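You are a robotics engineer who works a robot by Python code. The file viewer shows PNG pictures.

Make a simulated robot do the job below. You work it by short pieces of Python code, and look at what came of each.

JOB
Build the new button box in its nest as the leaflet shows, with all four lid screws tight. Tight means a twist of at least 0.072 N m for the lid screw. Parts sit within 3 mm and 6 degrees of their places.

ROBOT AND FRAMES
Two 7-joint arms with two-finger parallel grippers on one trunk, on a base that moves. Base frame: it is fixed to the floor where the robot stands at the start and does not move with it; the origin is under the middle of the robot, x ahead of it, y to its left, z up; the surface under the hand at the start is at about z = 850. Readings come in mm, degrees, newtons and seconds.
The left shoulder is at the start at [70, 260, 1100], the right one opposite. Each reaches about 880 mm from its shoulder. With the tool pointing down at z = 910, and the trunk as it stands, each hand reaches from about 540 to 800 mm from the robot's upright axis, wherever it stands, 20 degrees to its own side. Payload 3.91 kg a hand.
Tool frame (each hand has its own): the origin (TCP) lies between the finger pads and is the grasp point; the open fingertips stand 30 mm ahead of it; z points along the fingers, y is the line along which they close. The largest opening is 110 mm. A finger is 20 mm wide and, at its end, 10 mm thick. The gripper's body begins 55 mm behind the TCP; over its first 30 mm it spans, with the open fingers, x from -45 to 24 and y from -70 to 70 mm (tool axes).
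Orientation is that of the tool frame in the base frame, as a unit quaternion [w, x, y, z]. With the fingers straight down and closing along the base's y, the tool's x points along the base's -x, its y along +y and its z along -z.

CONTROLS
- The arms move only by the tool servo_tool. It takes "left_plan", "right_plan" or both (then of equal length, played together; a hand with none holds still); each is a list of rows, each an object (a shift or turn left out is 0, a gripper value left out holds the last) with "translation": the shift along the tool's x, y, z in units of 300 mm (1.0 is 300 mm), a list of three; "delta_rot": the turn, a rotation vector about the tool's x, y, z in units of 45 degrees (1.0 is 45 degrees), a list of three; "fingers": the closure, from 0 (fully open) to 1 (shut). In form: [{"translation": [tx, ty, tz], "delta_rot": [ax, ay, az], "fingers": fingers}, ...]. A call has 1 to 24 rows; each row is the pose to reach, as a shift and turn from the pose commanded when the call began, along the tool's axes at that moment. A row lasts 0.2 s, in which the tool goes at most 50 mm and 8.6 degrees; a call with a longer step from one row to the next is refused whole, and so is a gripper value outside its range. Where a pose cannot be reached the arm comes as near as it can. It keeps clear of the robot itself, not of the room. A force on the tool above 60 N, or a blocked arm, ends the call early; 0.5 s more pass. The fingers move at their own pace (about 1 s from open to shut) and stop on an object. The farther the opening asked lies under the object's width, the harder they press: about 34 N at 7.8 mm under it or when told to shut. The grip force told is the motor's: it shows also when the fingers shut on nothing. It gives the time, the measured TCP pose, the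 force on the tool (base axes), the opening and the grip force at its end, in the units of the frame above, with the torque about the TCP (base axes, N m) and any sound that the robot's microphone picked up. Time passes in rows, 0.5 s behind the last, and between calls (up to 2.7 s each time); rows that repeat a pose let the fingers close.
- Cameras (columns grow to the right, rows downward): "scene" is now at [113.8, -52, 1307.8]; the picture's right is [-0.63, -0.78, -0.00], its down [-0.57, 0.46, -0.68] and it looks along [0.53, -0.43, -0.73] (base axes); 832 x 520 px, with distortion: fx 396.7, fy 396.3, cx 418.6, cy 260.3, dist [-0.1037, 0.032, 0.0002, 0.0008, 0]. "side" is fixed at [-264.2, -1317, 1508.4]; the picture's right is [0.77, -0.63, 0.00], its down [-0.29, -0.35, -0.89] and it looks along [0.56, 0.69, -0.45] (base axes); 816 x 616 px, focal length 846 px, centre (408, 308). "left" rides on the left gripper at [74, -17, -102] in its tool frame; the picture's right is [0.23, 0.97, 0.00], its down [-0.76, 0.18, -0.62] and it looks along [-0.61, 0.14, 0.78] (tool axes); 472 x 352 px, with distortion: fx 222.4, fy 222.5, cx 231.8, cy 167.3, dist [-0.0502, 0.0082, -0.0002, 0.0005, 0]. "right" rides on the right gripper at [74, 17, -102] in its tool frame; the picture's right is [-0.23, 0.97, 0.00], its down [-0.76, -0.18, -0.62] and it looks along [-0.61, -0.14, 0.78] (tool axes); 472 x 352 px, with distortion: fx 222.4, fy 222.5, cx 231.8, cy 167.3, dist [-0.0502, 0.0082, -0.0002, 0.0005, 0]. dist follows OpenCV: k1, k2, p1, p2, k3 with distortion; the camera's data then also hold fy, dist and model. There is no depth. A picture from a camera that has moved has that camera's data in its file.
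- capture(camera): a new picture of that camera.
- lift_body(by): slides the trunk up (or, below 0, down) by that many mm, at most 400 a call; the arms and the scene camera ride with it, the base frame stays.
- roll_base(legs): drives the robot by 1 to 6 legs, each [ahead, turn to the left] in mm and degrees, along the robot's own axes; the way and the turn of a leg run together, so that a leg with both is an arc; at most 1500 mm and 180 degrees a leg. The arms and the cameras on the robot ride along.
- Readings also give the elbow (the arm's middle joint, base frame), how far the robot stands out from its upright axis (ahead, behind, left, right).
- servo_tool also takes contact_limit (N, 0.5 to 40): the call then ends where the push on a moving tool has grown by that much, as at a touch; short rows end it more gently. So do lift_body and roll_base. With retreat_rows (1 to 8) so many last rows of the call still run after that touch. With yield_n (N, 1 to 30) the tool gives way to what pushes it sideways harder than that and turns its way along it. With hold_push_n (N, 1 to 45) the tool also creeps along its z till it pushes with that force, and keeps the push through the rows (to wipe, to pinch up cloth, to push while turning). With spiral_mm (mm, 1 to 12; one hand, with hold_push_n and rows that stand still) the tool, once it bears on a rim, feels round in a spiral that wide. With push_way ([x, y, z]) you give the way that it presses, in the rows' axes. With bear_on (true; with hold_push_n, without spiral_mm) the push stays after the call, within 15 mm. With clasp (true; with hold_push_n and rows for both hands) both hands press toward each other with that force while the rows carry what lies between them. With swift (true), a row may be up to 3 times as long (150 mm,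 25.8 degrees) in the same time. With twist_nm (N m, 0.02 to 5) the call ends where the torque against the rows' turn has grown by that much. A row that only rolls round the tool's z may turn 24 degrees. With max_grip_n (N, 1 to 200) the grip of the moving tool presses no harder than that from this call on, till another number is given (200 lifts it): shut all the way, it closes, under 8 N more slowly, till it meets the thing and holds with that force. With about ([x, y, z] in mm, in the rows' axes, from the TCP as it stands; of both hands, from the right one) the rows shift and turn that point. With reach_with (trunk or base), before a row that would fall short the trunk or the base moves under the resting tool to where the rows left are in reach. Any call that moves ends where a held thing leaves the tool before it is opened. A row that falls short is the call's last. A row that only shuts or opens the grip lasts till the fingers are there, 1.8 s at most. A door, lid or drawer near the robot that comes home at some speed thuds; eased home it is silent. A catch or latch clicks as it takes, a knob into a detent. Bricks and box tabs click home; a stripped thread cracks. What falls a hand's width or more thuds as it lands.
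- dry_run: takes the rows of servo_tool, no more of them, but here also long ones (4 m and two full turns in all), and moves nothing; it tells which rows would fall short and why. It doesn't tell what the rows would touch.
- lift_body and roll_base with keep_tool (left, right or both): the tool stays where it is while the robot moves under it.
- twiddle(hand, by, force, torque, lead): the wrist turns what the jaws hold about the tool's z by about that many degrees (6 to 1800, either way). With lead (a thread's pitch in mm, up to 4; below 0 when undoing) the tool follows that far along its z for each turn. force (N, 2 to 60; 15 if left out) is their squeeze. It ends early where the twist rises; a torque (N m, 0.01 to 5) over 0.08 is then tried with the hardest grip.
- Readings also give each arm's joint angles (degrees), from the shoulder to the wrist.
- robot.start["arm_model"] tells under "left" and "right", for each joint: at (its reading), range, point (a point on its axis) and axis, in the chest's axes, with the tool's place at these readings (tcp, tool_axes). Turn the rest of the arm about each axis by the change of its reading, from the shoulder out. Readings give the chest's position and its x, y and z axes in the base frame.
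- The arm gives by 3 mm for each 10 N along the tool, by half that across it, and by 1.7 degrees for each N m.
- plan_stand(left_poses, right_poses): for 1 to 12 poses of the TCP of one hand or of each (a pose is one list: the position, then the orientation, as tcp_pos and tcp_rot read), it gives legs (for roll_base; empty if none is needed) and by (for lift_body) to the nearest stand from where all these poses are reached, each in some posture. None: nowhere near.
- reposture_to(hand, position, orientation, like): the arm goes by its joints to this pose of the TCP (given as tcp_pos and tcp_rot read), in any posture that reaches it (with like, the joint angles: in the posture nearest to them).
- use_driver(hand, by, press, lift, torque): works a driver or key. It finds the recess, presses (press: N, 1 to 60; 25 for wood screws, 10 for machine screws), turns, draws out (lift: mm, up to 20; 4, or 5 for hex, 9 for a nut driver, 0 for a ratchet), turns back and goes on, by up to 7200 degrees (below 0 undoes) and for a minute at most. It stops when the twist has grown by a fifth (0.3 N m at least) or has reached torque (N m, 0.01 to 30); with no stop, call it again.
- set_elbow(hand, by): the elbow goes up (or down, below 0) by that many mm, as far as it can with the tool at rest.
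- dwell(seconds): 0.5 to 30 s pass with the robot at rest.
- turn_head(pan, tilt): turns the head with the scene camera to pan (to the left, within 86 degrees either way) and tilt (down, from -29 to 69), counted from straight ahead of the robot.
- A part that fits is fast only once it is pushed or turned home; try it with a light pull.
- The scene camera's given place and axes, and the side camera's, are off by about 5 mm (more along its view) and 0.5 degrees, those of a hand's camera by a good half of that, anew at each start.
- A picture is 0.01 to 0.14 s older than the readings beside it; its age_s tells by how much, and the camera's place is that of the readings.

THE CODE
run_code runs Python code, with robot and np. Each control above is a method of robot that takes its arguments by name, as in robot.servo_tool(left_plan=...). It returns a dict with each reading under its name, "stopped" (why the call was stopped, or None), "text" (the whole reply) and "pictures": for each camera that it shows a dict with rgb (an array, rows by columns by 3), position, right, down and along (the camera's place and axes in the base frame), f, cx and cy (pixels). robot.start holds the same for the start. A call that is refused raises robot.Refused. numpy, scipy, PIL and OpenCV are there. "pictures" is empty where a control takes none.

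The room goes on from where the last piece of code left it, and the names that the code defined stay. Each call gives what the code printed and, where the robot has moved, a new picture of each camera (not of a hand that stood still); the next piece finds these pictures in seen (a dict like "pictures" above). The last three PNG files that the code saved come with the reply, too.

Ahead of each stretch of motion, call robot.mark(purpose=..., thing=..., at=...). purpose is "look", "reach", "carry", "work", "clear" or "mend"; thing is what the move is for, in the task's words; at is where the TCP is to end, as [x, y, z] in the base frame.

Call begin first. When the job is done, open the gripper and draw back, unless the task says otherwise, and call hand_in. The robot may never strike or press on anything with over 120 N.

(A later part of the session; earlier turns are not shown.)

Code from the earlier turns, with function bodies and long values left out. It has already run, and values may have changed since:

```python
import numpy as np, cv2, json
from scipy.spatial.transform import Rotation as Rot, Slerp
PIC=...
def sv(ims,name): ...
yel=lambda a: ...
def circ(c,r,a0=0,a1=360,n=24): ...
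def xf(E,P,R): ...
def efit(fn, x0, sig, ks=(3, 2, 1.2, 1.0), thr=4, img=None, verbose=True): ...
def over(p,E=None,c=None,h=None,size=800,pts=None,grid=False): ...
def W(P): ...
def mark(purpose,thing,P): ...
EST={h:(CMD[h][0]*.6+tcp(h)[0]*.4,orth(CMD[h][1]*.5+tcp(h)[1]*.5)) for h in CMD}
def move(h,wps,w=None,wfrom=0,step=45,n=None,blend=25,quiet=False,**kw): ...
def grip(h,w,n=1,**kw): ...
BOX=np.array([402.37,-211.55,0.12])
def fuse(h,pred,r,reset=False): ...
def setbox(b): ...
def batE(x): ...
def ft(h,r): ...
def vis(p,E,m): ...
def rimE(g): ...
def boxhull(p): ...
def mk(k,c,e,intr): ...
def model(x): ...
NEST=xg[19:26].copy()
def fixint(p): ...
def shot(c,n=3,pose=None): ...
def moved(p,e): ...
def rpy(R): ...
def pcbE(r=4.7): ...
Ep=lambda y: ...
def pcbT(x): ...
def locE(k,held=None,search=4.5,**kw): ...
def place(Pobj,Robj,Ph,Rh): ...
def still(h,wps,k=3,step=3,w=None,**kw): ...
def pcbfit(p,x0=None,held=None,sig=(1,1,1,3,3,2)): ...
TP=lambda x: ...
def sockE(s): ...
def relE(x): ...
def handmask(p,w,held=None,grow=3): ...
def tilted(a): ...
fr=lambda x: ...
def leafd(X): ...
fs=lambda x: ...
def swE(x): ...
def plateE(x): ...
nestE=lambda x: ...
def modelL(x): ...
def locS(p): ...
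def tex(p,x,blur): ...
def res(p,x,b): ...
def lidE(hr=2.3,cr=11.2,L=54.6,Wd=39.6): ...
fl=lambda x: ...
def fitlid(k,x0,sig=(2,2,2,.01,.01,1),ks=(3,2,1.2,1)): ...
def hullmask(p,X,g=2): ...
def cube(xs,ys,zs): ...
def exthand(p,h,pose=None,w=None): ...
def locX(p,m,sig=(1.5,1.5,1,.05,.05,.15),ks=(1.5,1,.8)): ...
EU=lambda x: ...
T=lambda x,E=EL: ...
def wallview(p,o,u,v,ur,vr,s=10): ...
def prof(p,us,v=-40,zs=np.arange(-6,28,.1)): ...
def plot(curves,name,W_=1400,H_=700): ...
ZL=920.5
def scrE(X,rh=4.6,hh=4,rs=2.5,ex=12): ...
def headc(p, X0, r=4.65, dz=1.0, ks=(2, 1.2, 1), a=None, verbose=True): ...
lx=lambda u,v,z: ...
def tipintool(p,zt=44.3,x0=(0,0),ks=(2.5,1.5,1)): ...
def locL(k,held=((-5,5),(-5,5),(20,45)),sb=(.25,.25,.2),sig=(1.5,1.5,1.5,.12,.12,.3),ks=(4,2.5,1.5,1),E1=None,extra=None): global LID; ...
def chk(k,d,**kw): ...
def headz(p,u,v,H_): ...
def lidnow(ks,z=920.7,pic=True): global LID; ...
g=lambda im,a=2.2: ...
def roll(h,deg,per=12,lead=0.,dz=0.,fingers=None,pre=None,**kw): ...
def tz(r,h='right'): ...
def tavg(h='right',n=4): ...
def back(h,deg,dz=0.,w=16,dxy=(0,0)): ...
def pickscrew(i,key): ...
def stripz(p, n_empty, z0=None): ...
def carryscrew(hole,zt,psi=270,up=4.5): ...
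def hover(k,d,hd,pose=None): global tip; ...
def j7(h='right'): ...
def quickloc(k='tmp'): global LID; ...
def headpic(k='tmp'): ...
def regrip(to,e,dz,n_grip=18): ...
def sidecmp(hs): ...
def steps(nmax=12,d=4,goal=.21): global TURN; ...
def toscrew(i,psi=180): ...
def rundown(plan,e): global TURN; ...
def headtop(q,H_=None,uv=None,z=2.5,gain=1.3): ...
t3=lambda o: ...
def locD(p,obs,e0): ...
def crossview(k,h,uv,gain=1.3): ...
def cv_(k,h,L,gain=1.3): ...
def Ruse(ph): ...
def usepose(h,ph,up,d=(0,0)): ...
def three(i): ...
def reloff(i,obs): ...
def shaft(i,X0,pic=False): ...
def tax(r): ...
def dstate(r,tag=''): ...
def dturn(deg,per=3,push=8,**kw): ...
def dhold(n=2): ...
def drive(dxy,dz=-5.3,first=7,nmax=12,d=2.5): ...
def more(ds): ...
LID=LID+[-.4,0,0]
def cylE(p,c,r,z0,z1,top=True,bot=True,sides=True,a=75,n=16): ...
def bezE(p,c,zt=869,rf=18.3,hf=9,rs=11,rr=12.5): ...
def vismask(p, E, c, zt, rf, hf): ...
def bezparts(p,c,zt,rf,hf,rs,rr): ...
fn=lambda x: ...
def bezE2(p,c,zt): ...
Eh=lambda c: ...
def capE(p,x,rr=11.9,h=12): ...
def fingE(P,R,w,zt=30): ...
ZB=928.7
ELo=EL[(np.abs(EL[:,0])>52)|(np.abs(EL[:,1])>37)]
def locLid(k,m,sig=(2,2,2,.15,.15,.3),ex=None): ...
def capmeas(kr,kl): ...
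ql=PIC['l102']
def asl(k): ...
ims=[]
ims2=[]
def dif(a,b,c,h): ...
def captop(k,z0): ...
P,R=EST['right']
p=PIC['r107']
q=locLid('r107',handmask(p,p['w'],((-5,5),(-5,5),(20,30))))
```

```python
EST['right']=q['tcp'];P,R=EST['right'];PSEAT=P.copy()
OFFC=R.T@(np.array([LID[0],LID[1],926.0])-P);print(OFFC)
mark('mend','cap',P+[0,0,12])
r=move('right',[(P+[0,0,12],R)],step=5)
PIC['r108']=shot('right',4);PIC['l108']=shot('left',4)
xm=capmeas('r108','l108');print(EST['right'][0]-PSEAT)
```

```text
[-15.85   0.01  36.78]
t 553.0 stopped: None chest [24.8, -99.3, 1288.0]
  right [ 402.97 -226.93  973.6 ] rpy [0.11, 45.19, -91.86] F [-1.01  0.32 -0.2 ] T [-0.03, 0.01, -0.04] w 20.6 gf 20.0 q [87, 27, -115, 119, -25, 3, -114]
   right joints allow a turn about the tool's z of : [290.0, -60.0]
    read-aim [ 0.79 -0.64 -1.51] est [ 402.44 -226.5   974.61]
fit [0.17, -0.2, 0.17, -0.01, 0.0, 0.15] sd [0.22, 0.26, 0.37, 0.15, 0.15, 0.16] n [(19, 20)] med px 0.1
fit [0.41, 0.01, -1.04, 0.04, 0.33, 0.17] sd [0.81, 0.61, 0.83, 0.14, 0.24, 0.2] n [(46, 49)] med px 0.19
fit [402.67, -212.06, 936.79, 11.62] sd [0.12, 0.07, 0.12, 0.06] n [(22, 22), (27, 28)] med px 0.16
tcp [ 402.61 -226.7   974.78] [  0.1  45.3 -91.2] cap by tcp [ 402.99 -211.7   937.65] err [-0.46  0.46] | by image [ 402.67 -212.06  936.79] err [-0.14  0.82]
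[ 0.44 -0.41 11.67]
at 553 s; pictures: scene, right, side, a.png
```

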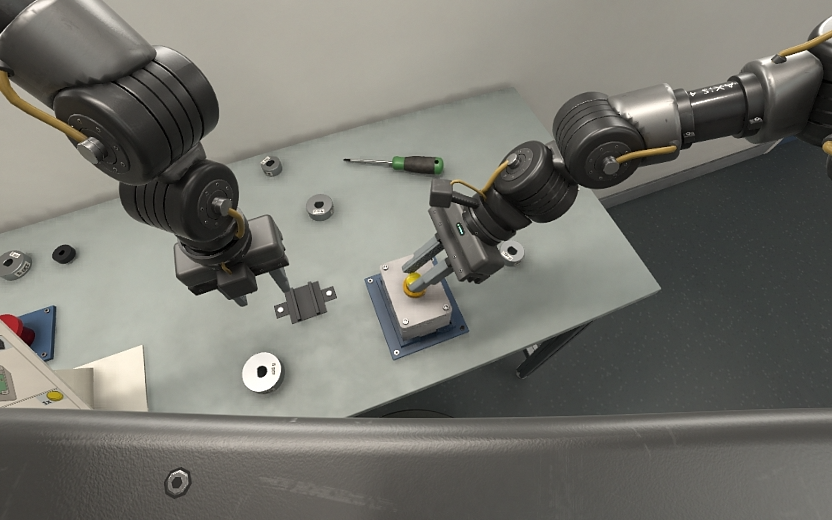

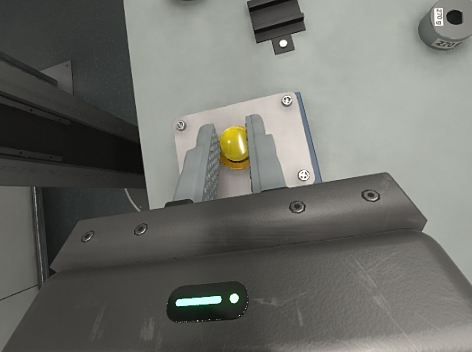

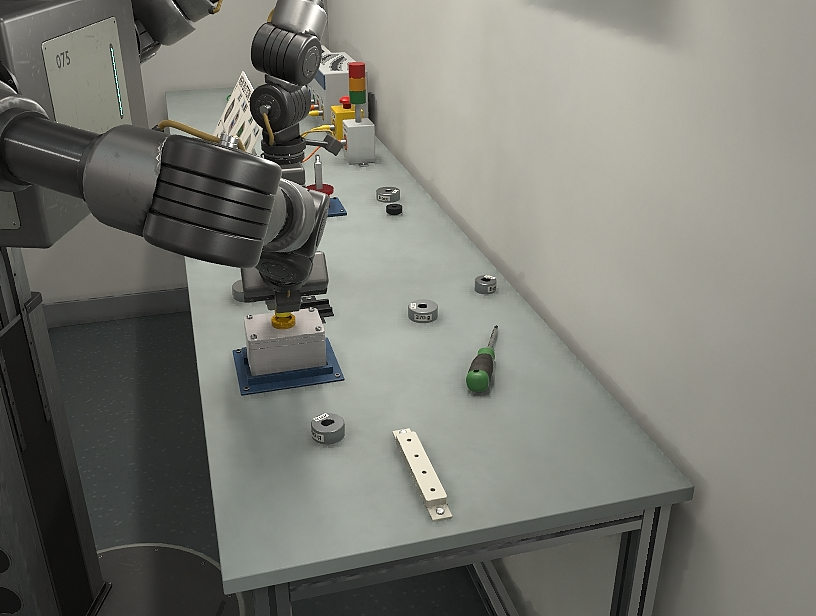

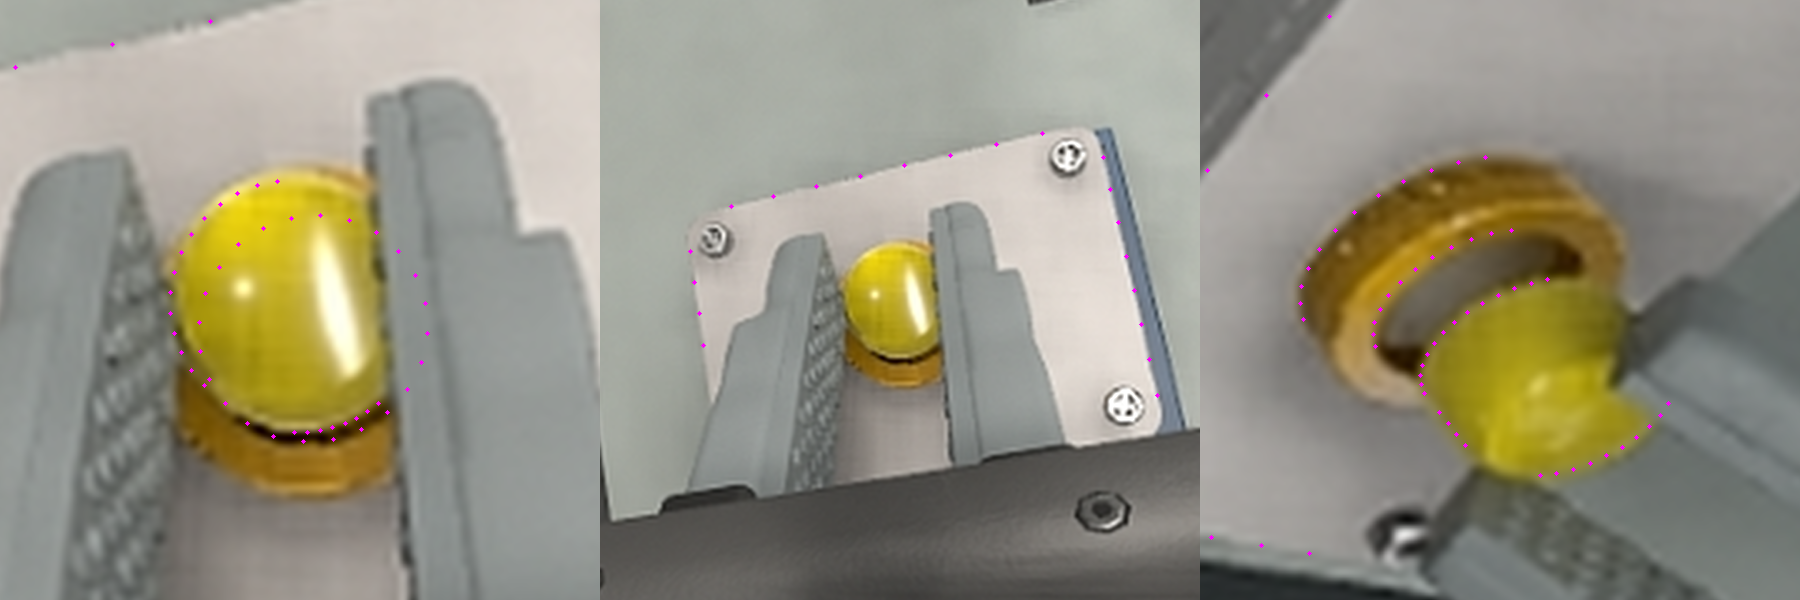

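```python
P,R=EST['right']
mark('mend','cap',PSEAT)
r=move('right',[(P+[-.25,.35,-5],R),(P+[-.25,.35,-14],R)],step=2,blend=.5,contact_limit=3.5)
ft('right',r)
PIC['r109']=shot('right',4);PIC['l109']=shot('left',4)
p=PIC['r109'];q=locLid('r109',handmask(p,p['w'],((-5,5),(-5,5),(20,30))));print('tcp relative to seat',q['tcp'][0]-PSEAT,captop('l109',937))
sv([over(PIC['r109'],None,(236,143),40,600),g(over(asl('l109'),None,(408,183),28,600),1.2)],'b.png')
```

```text
t 555.6 stopped: stopped in row 9 (right hand): the force on the tool changed by as much as was asked; the commanded pose now lies on the row's line, as far along as the tool got chest [24.7, -99.2, 1288.0]
  right [ 402.29 -226.13  961.3 ] rpy [0.03, 45.1, -91.89] F [-0.92  0.36  0.7 ] T [0.01, 0.0, -0.02] w 20.6 gf 19.7 q [86, 26, -116, 118, -25, 3, -116]
   right joints allow a turn about the tool's z of : [290.0, -60.0]
   heard : snap
   stopped in row 9 (right hand) : the force on the tool changed by as much as was asked; the commanded pose now lies on the row's line, as far along as the tool got
    read-aim [-0.07  0.22  0.52] est [ 402.29 -226.13  961.3 ]
   F [-0.92  0.36  0.7 ] T(Nmm) [  9.18   3.97 -20.  ] contact at (n,t) from TCP ~ [-5.67 13.11]
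fit [-0.0, -0.07, 0.49, 0.01, 0.0, 0.63] sd [0.18, 0.22, 0.27, 0.15, 0.15, 0.17] n [(21, 21)] med px 0.1
tcp relative to seat [ 0.12  0.09 -1.33] 935.91
at 556 s; pictures: scene, right, side, b.png
```

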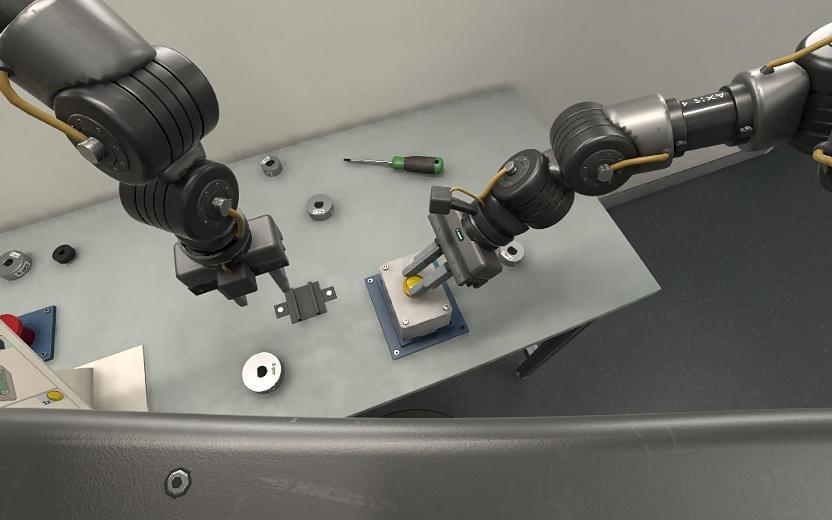

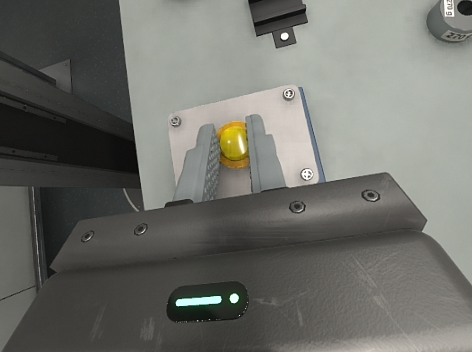

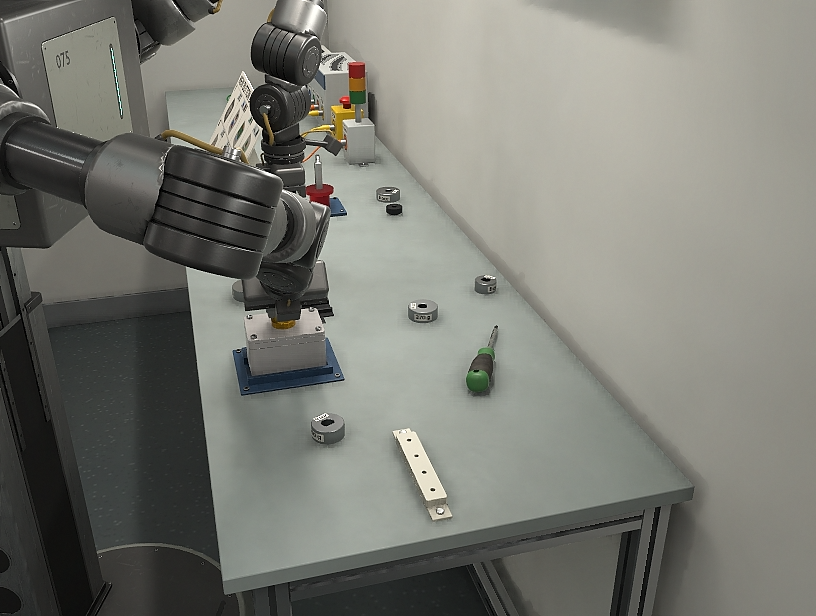

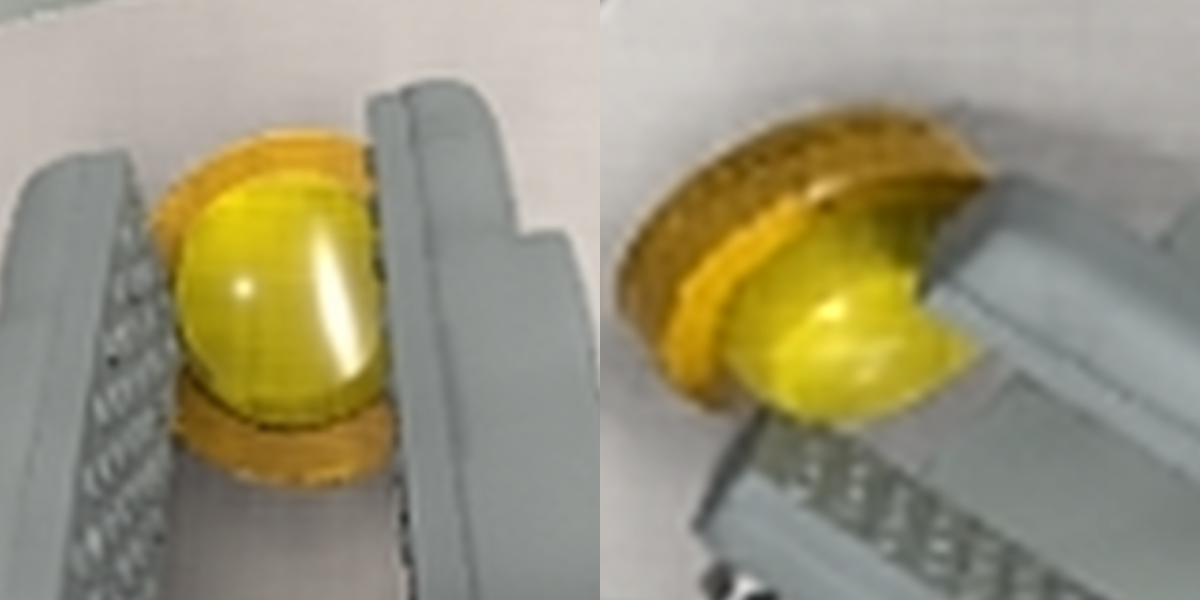

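```python
EST['right']=q['tcp'];P,R=EST['right']
mark('work','cap',P)
r=move('right',[(P+[0,0,-6],R)],step=1.5,contact_limit=12)
ft('right',r)
PIC['r110']=shot('right',4);PIC['l110']=shot('left',4)
p=PIC['r110'];q=locLid('r110',handmask(p,p['w'],((-5,5),(-5,5),(20,30))));print('tcp relative to seat',q['tcp'][0]-PSEAT,captop('l110',936))
sv([over(PIC['r110'],None,(236,143),40,600),g(over(asl('l110'),None,(408,183),28,600),1.2),dif('l109','l110',(402,175),55)],'b.png')
```

```text
t 557.3 stopped: stopped in row 5 (right hand): the force on the tool changed by as much as was asked; the commanded pose now lies on the row's line, as far along as the tool got chest [24.7, -99.3, 1287.9]
  right [ 402.33 -226.22  961.3 ] rpy [0.11, 45.19, -91.86] F [0.03 1.43 0.8 ] T [0.05, -0.04, 0.01] w 20.6 gf 20.1 q [86, 27, -116, 118, -25, 3, -116]
   right joints allow a turn about the tool's z of : [290.0, -60.0]
   stopped in row 5 (right hand) : the force on the tool changed by as much as was asked; the commanded pose now lies on the row's line, as far along as the tool got
    read-aim [ 0.04 -0.02  5.51] est [ 402.33 -226.22  961.3 ]
   F [0.03 1.43 0.8 ] T(Nmm) [ 61.77 -16.85  10.  ] contact at (n,t) from TCP ~ [21.07 77.22]
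fit [-0.1, -0.06, 0.51, 0.01, 0.0, 0.66] sd [0.18, 0.22, 0.26, 0.15, 0.15, 0.18] n [(21, 21)] med px 0.11
tcp relative to seat [ 0.06  0.   -1.3 ] 935.9
at 557 s; pictures: scene, side, b.png
```

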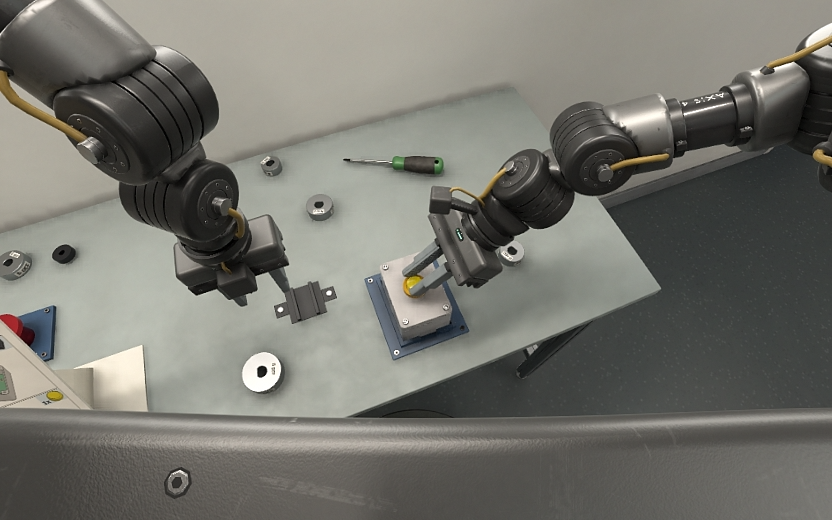

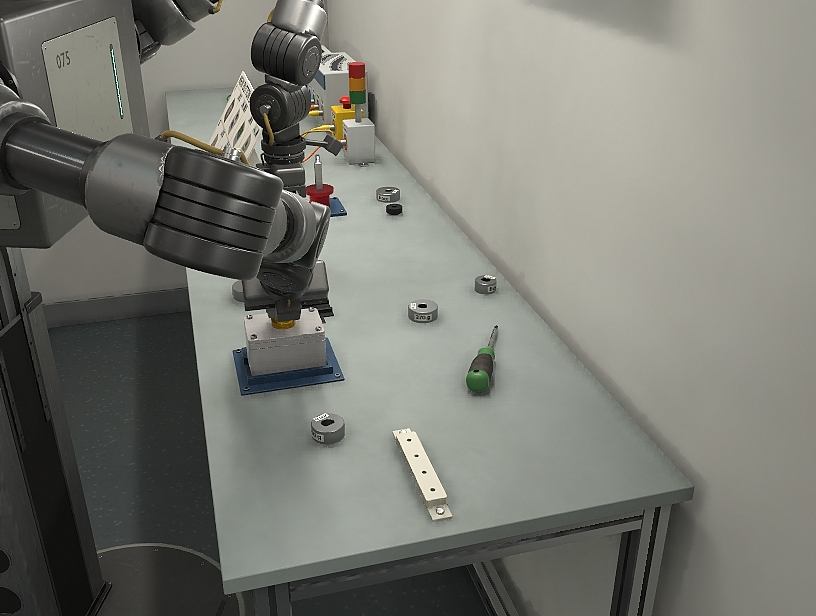

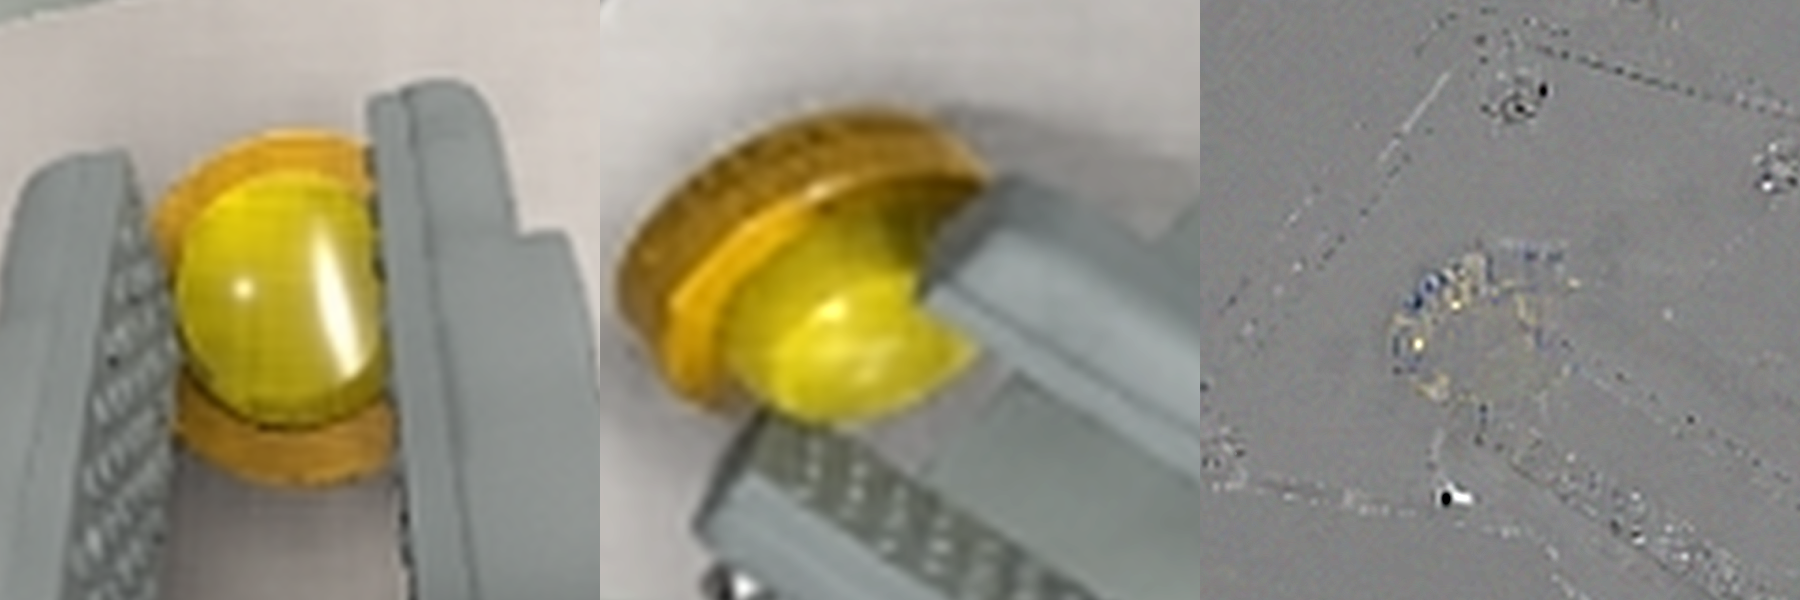

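```python
EST['right']=q['tcp'];P,R=EST['right'];PHOME=P.copy()
mark('work','cap',P+[0,0,1.2])
r=still('right',[(P+[0,0,1.2],R)],k=2,step=.6)
PIC['r111']=shot('right',4);PIC['l111']=shot('left',4)
p=PIC['r111'];q=locLid('r111',handmask(p,p['w'],((-5,5),(-5,5),(20,30))));print('tcp relative to home',q['tcp'][0]-PHOME,captop('l111',936))
sv([dif('r110','r111',(236,143),80),g(over(asl('l111'),None,(408,183),28,600),1.2),dif('l110','l111',(392,155),85)],'b.png')
```

```text
t 558.4 stopped: None chest [24.9, -99.4, 1288.0]
  right [ 402.33 -226.22  961.3 ] rpy [0.23, 45.14, -91.81] F [ 0.83 -0.4  -2.3 ] T [0.0, 0.0, -0.03] w 20.6 gf 19.9 q [86, 26, -116, 118, -25, 3, -116]
   left_mean force : [0.57, -0.14, 0.3]
   right_mean force : [0.36, -0.03, -1.68]
   right joints allow a turn about the tool's z of : [290.0, -60.0]
   F [ 0.34  0.12 -1.68] T(Nmm) [  0.   0. -30.] contact at (n,t) from TCP ~ [ 0. -0.]
fit [0.01, -0.03, -1.15, 0.0, 0.0, 0.08] sd [0.18, 0.22, 0.26, 0.15, 0.15, 0.16] n [(21, 21)] med px 0.15
tcp relative to home [ 0.01 -0.03  0.05] 936.0
at 558 s; pictures: scene, side, b.png
```

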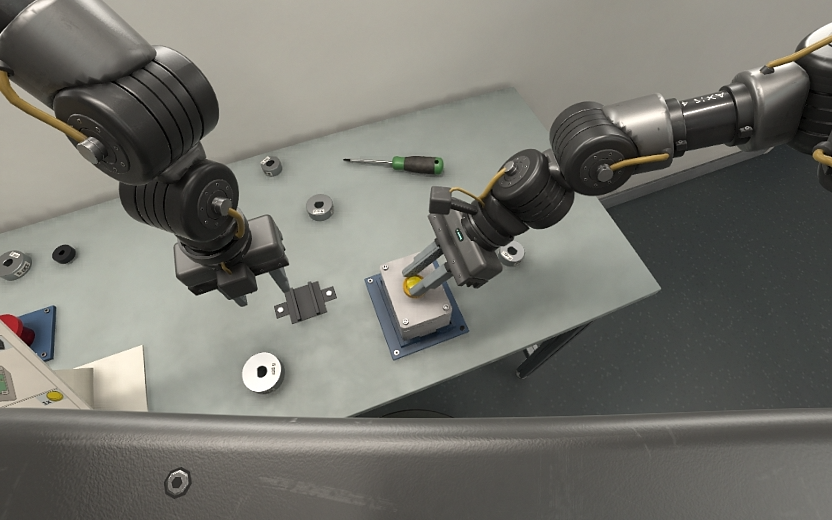

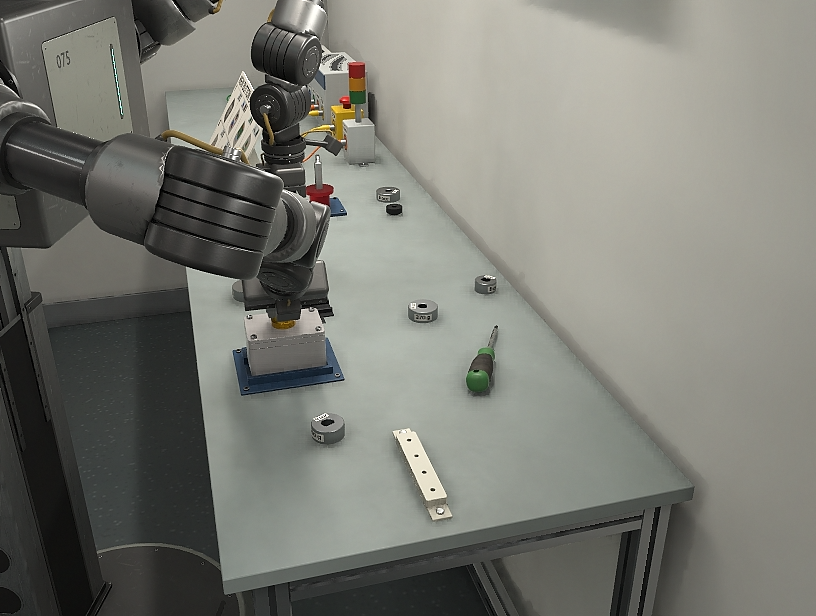

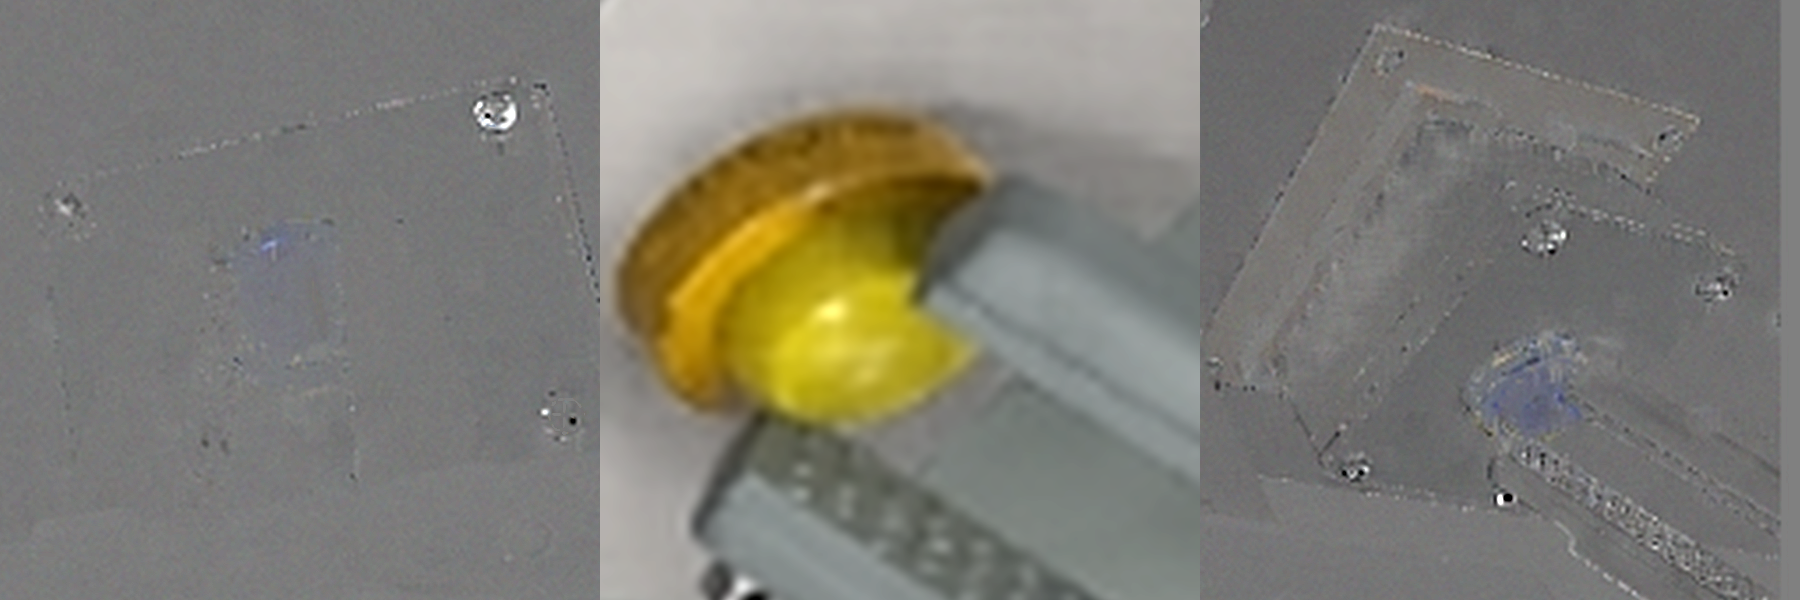

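```python
P,R=EST['right']
r=still('right',[(P+[0,0,1.0],R)],k=2,step=.6)
PIC['r112']=shot('right',4);PIC['l112']=shot('left',4)
p=PIC['r112'];q=locLid('r112',handmask(p,p['w'],((-5,5),(-5,5),(20,30))));print('tcp relative to home (lid frame)',q['tcp'][0]-PHOME,captop('l112',936))
sv([dif('r110','r112',(236,143),80),g(over(asl('l112'),None,(408,183),28,600),1.2),dif('l110','l112',(392,155),75)],'b.png')
```

```text
t 559.3 stopped: None chest [25.0, -99.5, 1288.0]
  right [ 401.91 -225.75  961.7 ] rpy [0.23, 45.14, -91.81] F [-0.41 -0.07 -2.7 ] T [-0.11, -0.05, 0.03] w 20.6 gf 19.5 q [86, 26, -116, 118, -25, 2, -116]
   left_mean force : [-0.11, -0.3, 0.51]
   right_mean force : [-0.05, -0.92, -2.5]
   right joints allow a turn about the tool's z of : [290.0, -60.0]
   F [ 0.32 -0.86 -2.5 ] T(Nmm) [-81.1  -89.57  30.  ] contact at (n,t) from TCP ~ [-35.83  32.44]
fit [0.14, -0.44, 0.27, -0.01, 0.03, 0.45] sd [0.19, 0.22, 0.28, 0.15, 0.15, 0.19] n [(21, 21)] med px 0.16
tcp relative to home (lid frame) [-0.18  0.1   0.16] 936.26
at 559 s; pictures: scene, side, b.png
```

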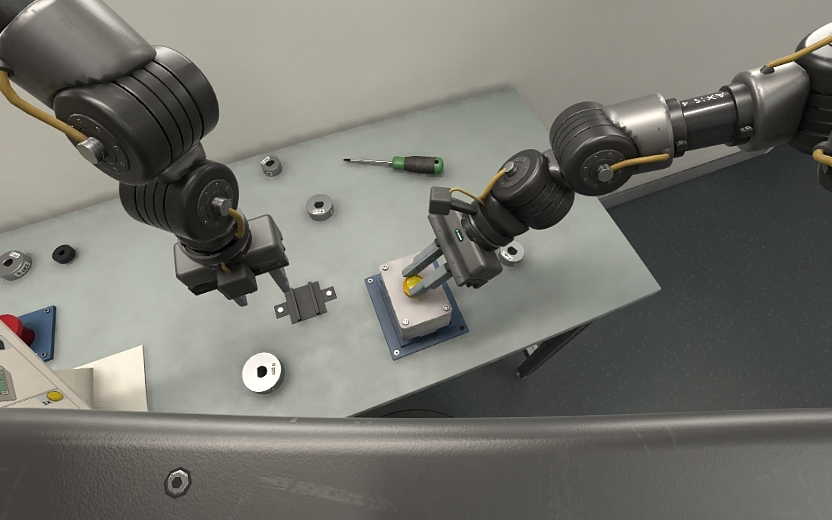

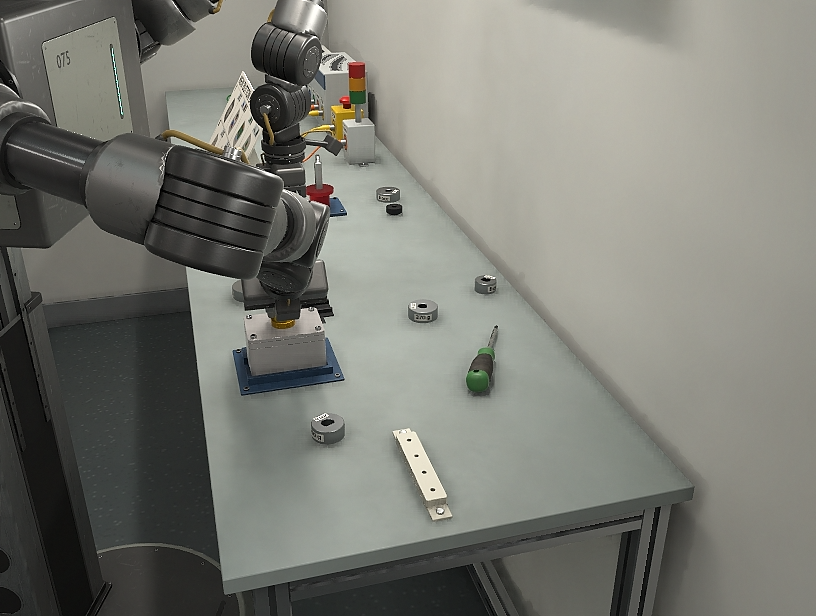

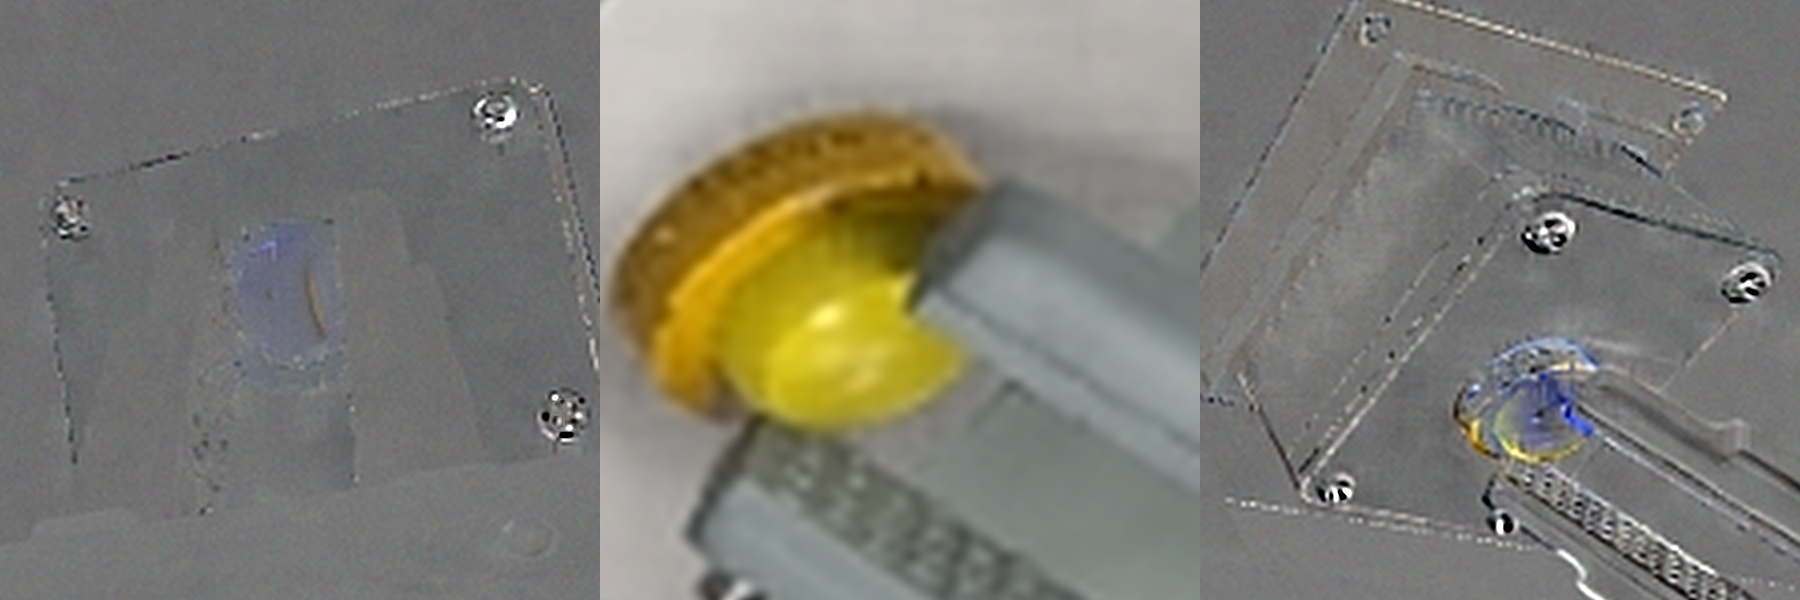

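```python
P,R=EST['right'];Pk=P+[15,-95,75]
mark('clear','cap',Pk)
r=move('right',[(P+[0,0,-1.8],R)],step=3,n=1)
r=grip('right',42)
P,R=EST['right']
r=move('right',[(P+[0,-8,32],R),(Pk,R)],w=80,wfrom=1,step=35,blend=20)
xl=lidnow(('S113','D113'),pic=False)
PIC['l113']=shot('left',4);PIC['r113']=shot('right',4)
print('cap top',captop('l113',936))
sv([over(PIC['S113'],None,(415,300),62,600),over(PIC['D113'],None,(287,345),62,600),over(PIC['l113'],None,(388,150),80,600)],'a.png')
sv([over(PIC['S113'],None,(414,285),20,600),over(PIC['D113'],None,(284,320),22,600),over(PIC['l113'],None,(408,183),28,600)],'b.png')
```

```text
t 559.7 stopped: None chest [24.9, -99.5, 1288.1]
  right [ 402.21 -225.94  961.3 ] rpy [0.08, 45.08, -91.77] F [ 0.09 -0.72 -2.2 ] T [-0.02, 0.01, 0.03] w 20.6 gf 19.5 q [86, 26, -116, 118, -25, 2, -116]
   right joints allow a turn about the tool's z of : [290.0, -60.0]
    read-aim [-0.02  0.34 -0.91] est [ 402.22 -226.11  961.76]
t 560.2 stopped: None chest [24.9, -99.0, 1288.1]
  right [ 401.56 -223.18  960.8 ] rpy [-0.05, 45.14, -91.82] F [0.46 0.2  0.1 ] T [0.02, 0.02, 0.02] w 41.8 gf 0.1 q [86, 26, -116, 118, -25, 2, -116]
   left_mean force : [0.2, -0.55, -0.15]
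   right_mean force : [-0.21, -0.67, -0.34]
   right joints allow a turn about the tool's z of : [290.0, -60.0]
t 561.7 stopped: None chest [24.6, -99.3, 1288.5]
  right [ 415.7  -319.05 1039.4 ] rpy [0.32, 45.15, -91.6] F [-0.09  0.72 -0.3 ] T [-0.02, 0.0, 0.03] w 79.9 gf 0.0 q [98, 39, -115, 118, -30, 19, -117]
   right joints allow a turn about the tool's z of : [290.0, -60.0]
    read-aim [-1.54  2.24  0.39] est [ 416.72 -320.54 1039.14]
fit [0.68, -0.35, 2.65, 0.01, -0.0, 0.02] sd [0.57, 0.58, 0.93, 0.05, 0.05, 0.08] n [(60, 61)] med px 0.18
fit [403.17, -211.68, 917.57, 4.11, -0.02, 178.75] sd [0.13, 0.12, 0.2, 0.39, 0.25, 0.25] n [(44, 54), (39, 47)] med px 0.25
LID [ 403.17 -211.68   -1.25] top 917.57
cap top 934.76
at 562 s; pictures: scene, right, side, a.png, b.png
```

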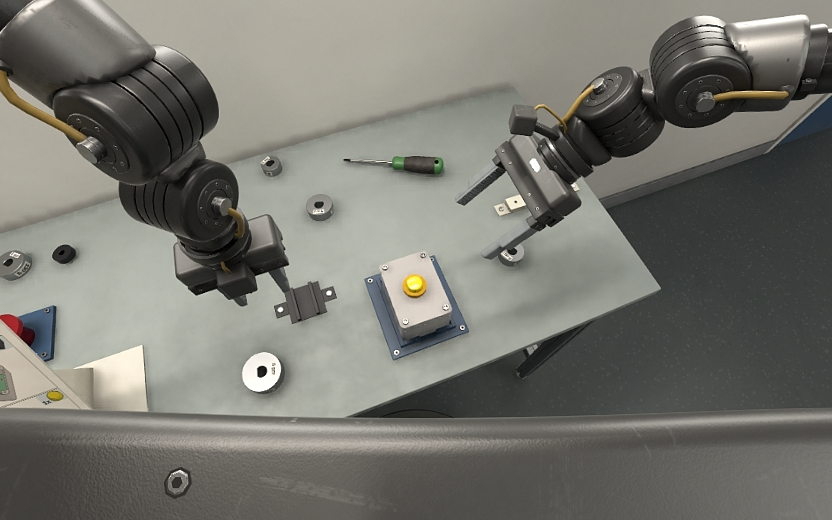

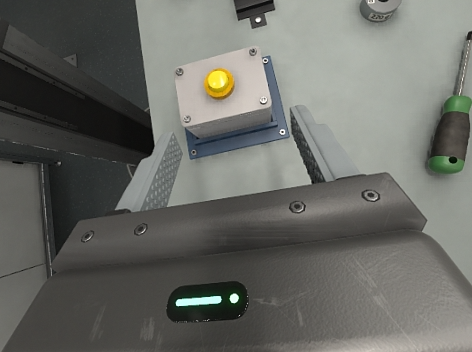

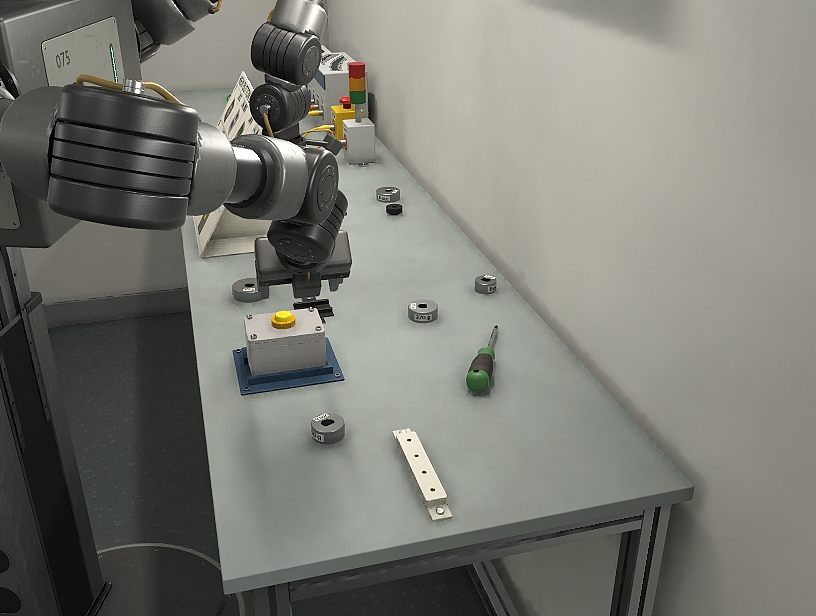

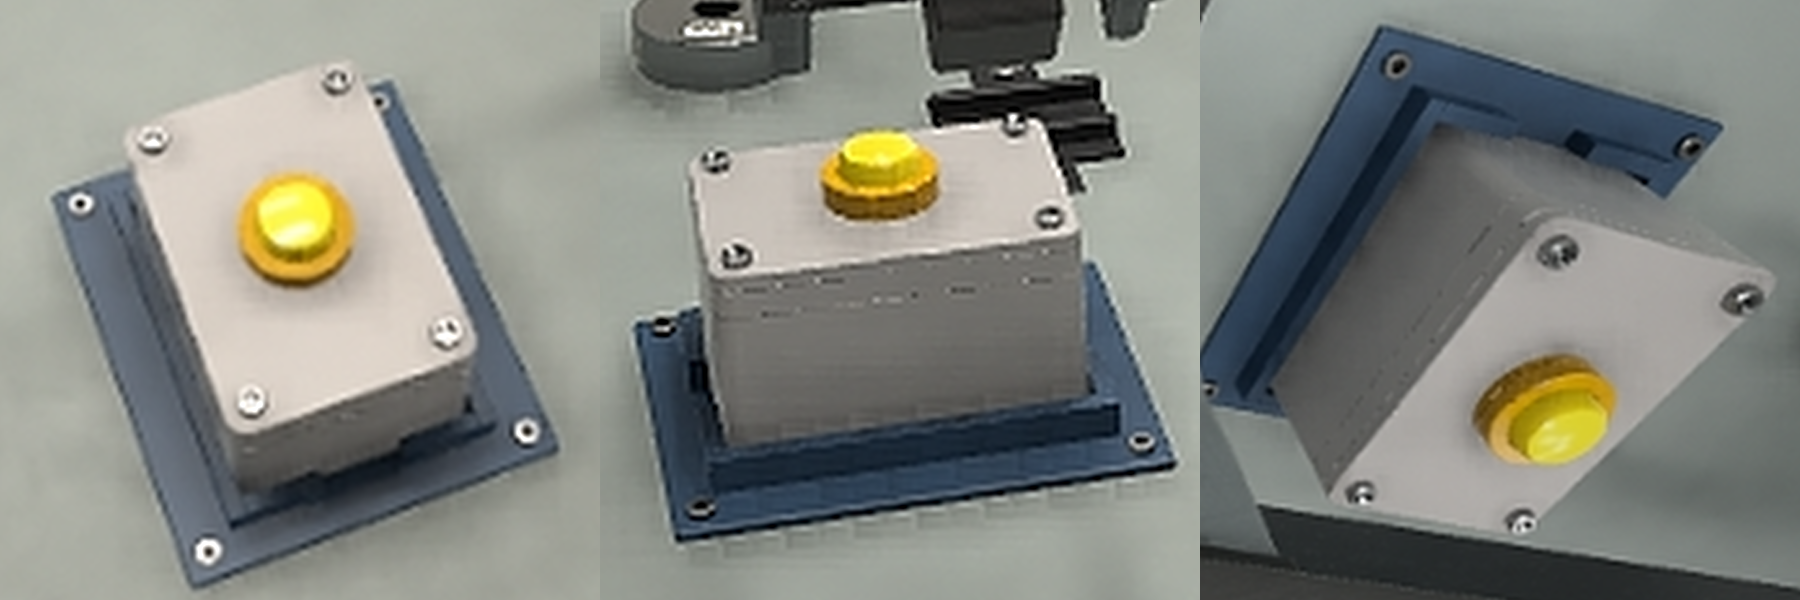

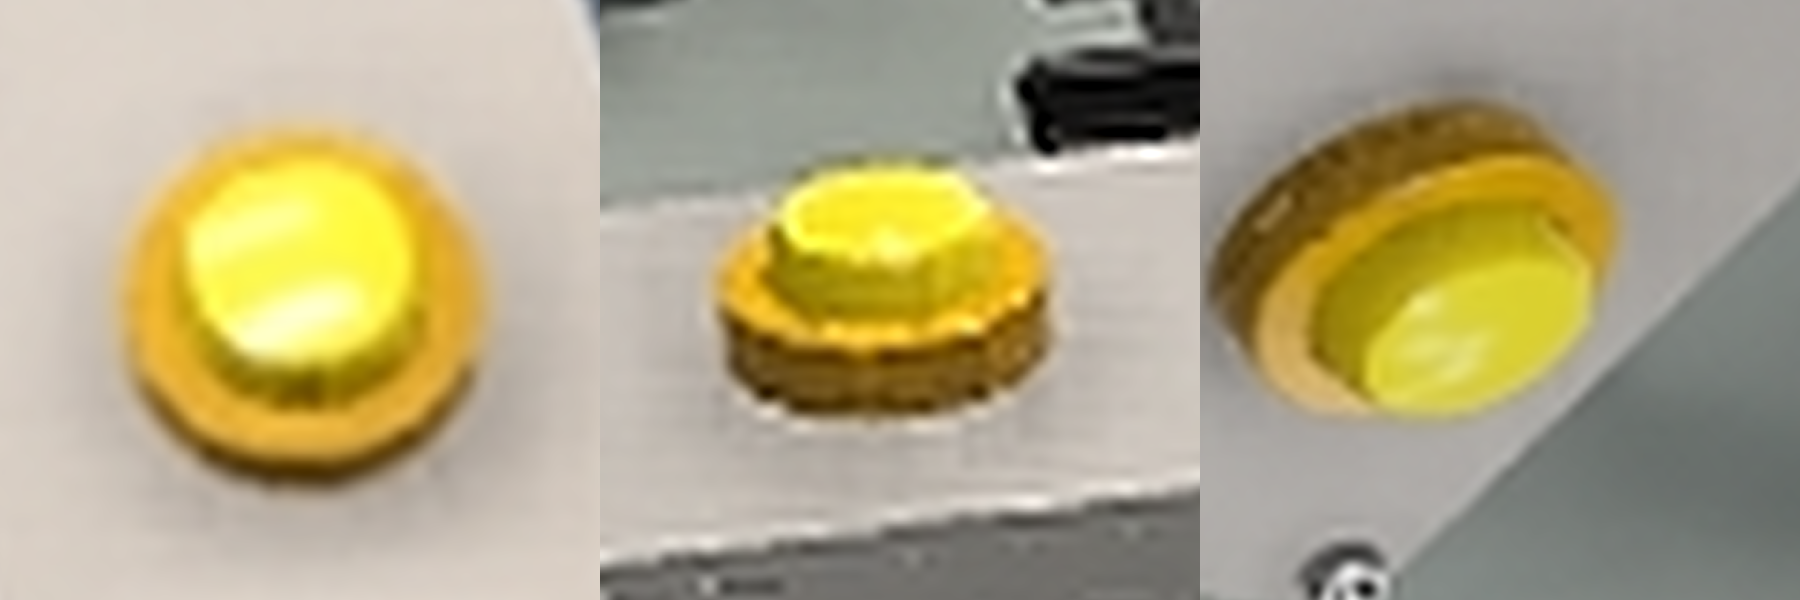

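```python
LID=np.array([402.3,-211.0,-.3])
def TE(x): return xf(ELo,x[:3],Rot.from_euler('xyz',x[3:6],degrees=True).as_matrix())
cams=[PIC['S113'],PIC['D113']]
for k in ('l113','r113'):
    p=PIC[k];E=nestE(NEST);m=handmask(p,p['w'],((-1,1),(-1,1),(-40,-39)))|hullmask(p,cube((-56,56),(-41,41),(854,ZL))+[LID[0],LID[1],0]);E=E[vis(p,E,m)]
    e=efit(lambda x:[(moved(p,x),E)],np.zeros(6),(2,2,2,.2,.2,.3),ks=(3,2,1.2,1));cams.append(moved(p,e))
x=efit(lambda x:[(p,TE(x)) for p in cams],np.r_[LID[:2],920.6,0,0,LID[2]],[2,2,2,2,2,2],ks=(2.5,1.5,1,.8))
print('nest',NEST,'box',BOX)
LID=np.array([x[0],x[1],x[5]])
ims=[over(p,np.vstack([TE(x),circ([x[0],x[1],935.9],11.3)]),size=450) for p in cams];sv(ims,'a.png')
def caprel(k):
    p=dict(ql);p['rgb']=PIC[k]['rgb'];PIC['tmp']=p
    Pr,Rr=PIC['r106']['tcp'];m=hullmask(p,cube((-12,12),(-32,32),(-60,32))@Rr.T+Pr)
    q=locLid('tmp',m,ex=circ([LID[0],LID[1],ZL],17.2,20,140,24))
    return efit(lambda x:[(q,circ([LID[0],LID[1],x[0]],11.3,205,285,12))],[936],[3],ks=(2.5,1.5,1),img=yel,verbose=False)[0].round(2)
print('cap height: loose',caprel('l106'),'snapped',caprel('l110'),'now',caprel('l113'))
sv([np.asarray(PIC['D']['rgb']),np.asarray(PIC['D113']['rgb'])],'b.png')
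```

```text
fit [0.66, -4.2, -2.87, -0.01, 1.2, 0.28] sd [0.85, 0.44, 1.1, 0.17, 0.26, 0.11] n [(38, 40)] med px 0.18
fit [-0.92, 1.68, 0.13, -0.02, 0.09, -0.24] sd [0.79, 0.65, 0.65, 0.19, 0.21, 0.15] n [(47, 47)] med px 0.39
fit [402.66, -211.37, 921.57, 0.78, 0.97, -0.85] sd [0.08, 0.09, 0.11, 0.15, 0.2, 0.15] n [(30, 32), (29, 32), (22, 32), (29, 32)] med px 0.26
nest [ 402.49 -211.58    0.08  855.1    65.95   55.99    3.81] box [ 401.75 -210.77   -0.04]
fit [0.9, -0.03, 0.07, -0.0, 0.05, -0.12] sd [0.74, 0.52, 0.68, 0.13, 0.14, 0.19] n [(45, 47)] med px 0.12
fit [1.18, -0.02, -0.08, -0.0, 0.09, -0.17] sd [0.77, 0.53, 0.69, 0.13, 0.15, 0.21] n [(46, 47)] med px 0.11
fit [0.8, -0.67, 0.06, -0.1, 0.04, -0.13] sd [0.74, 0.53, 0.75, 0.16, 0.14, 0.2] n [(46, 47)] med px 0.1
cap height: loose 936.84 snapped 935.68 now 935.68
at 562 s; pictures: a.png, b.png
```

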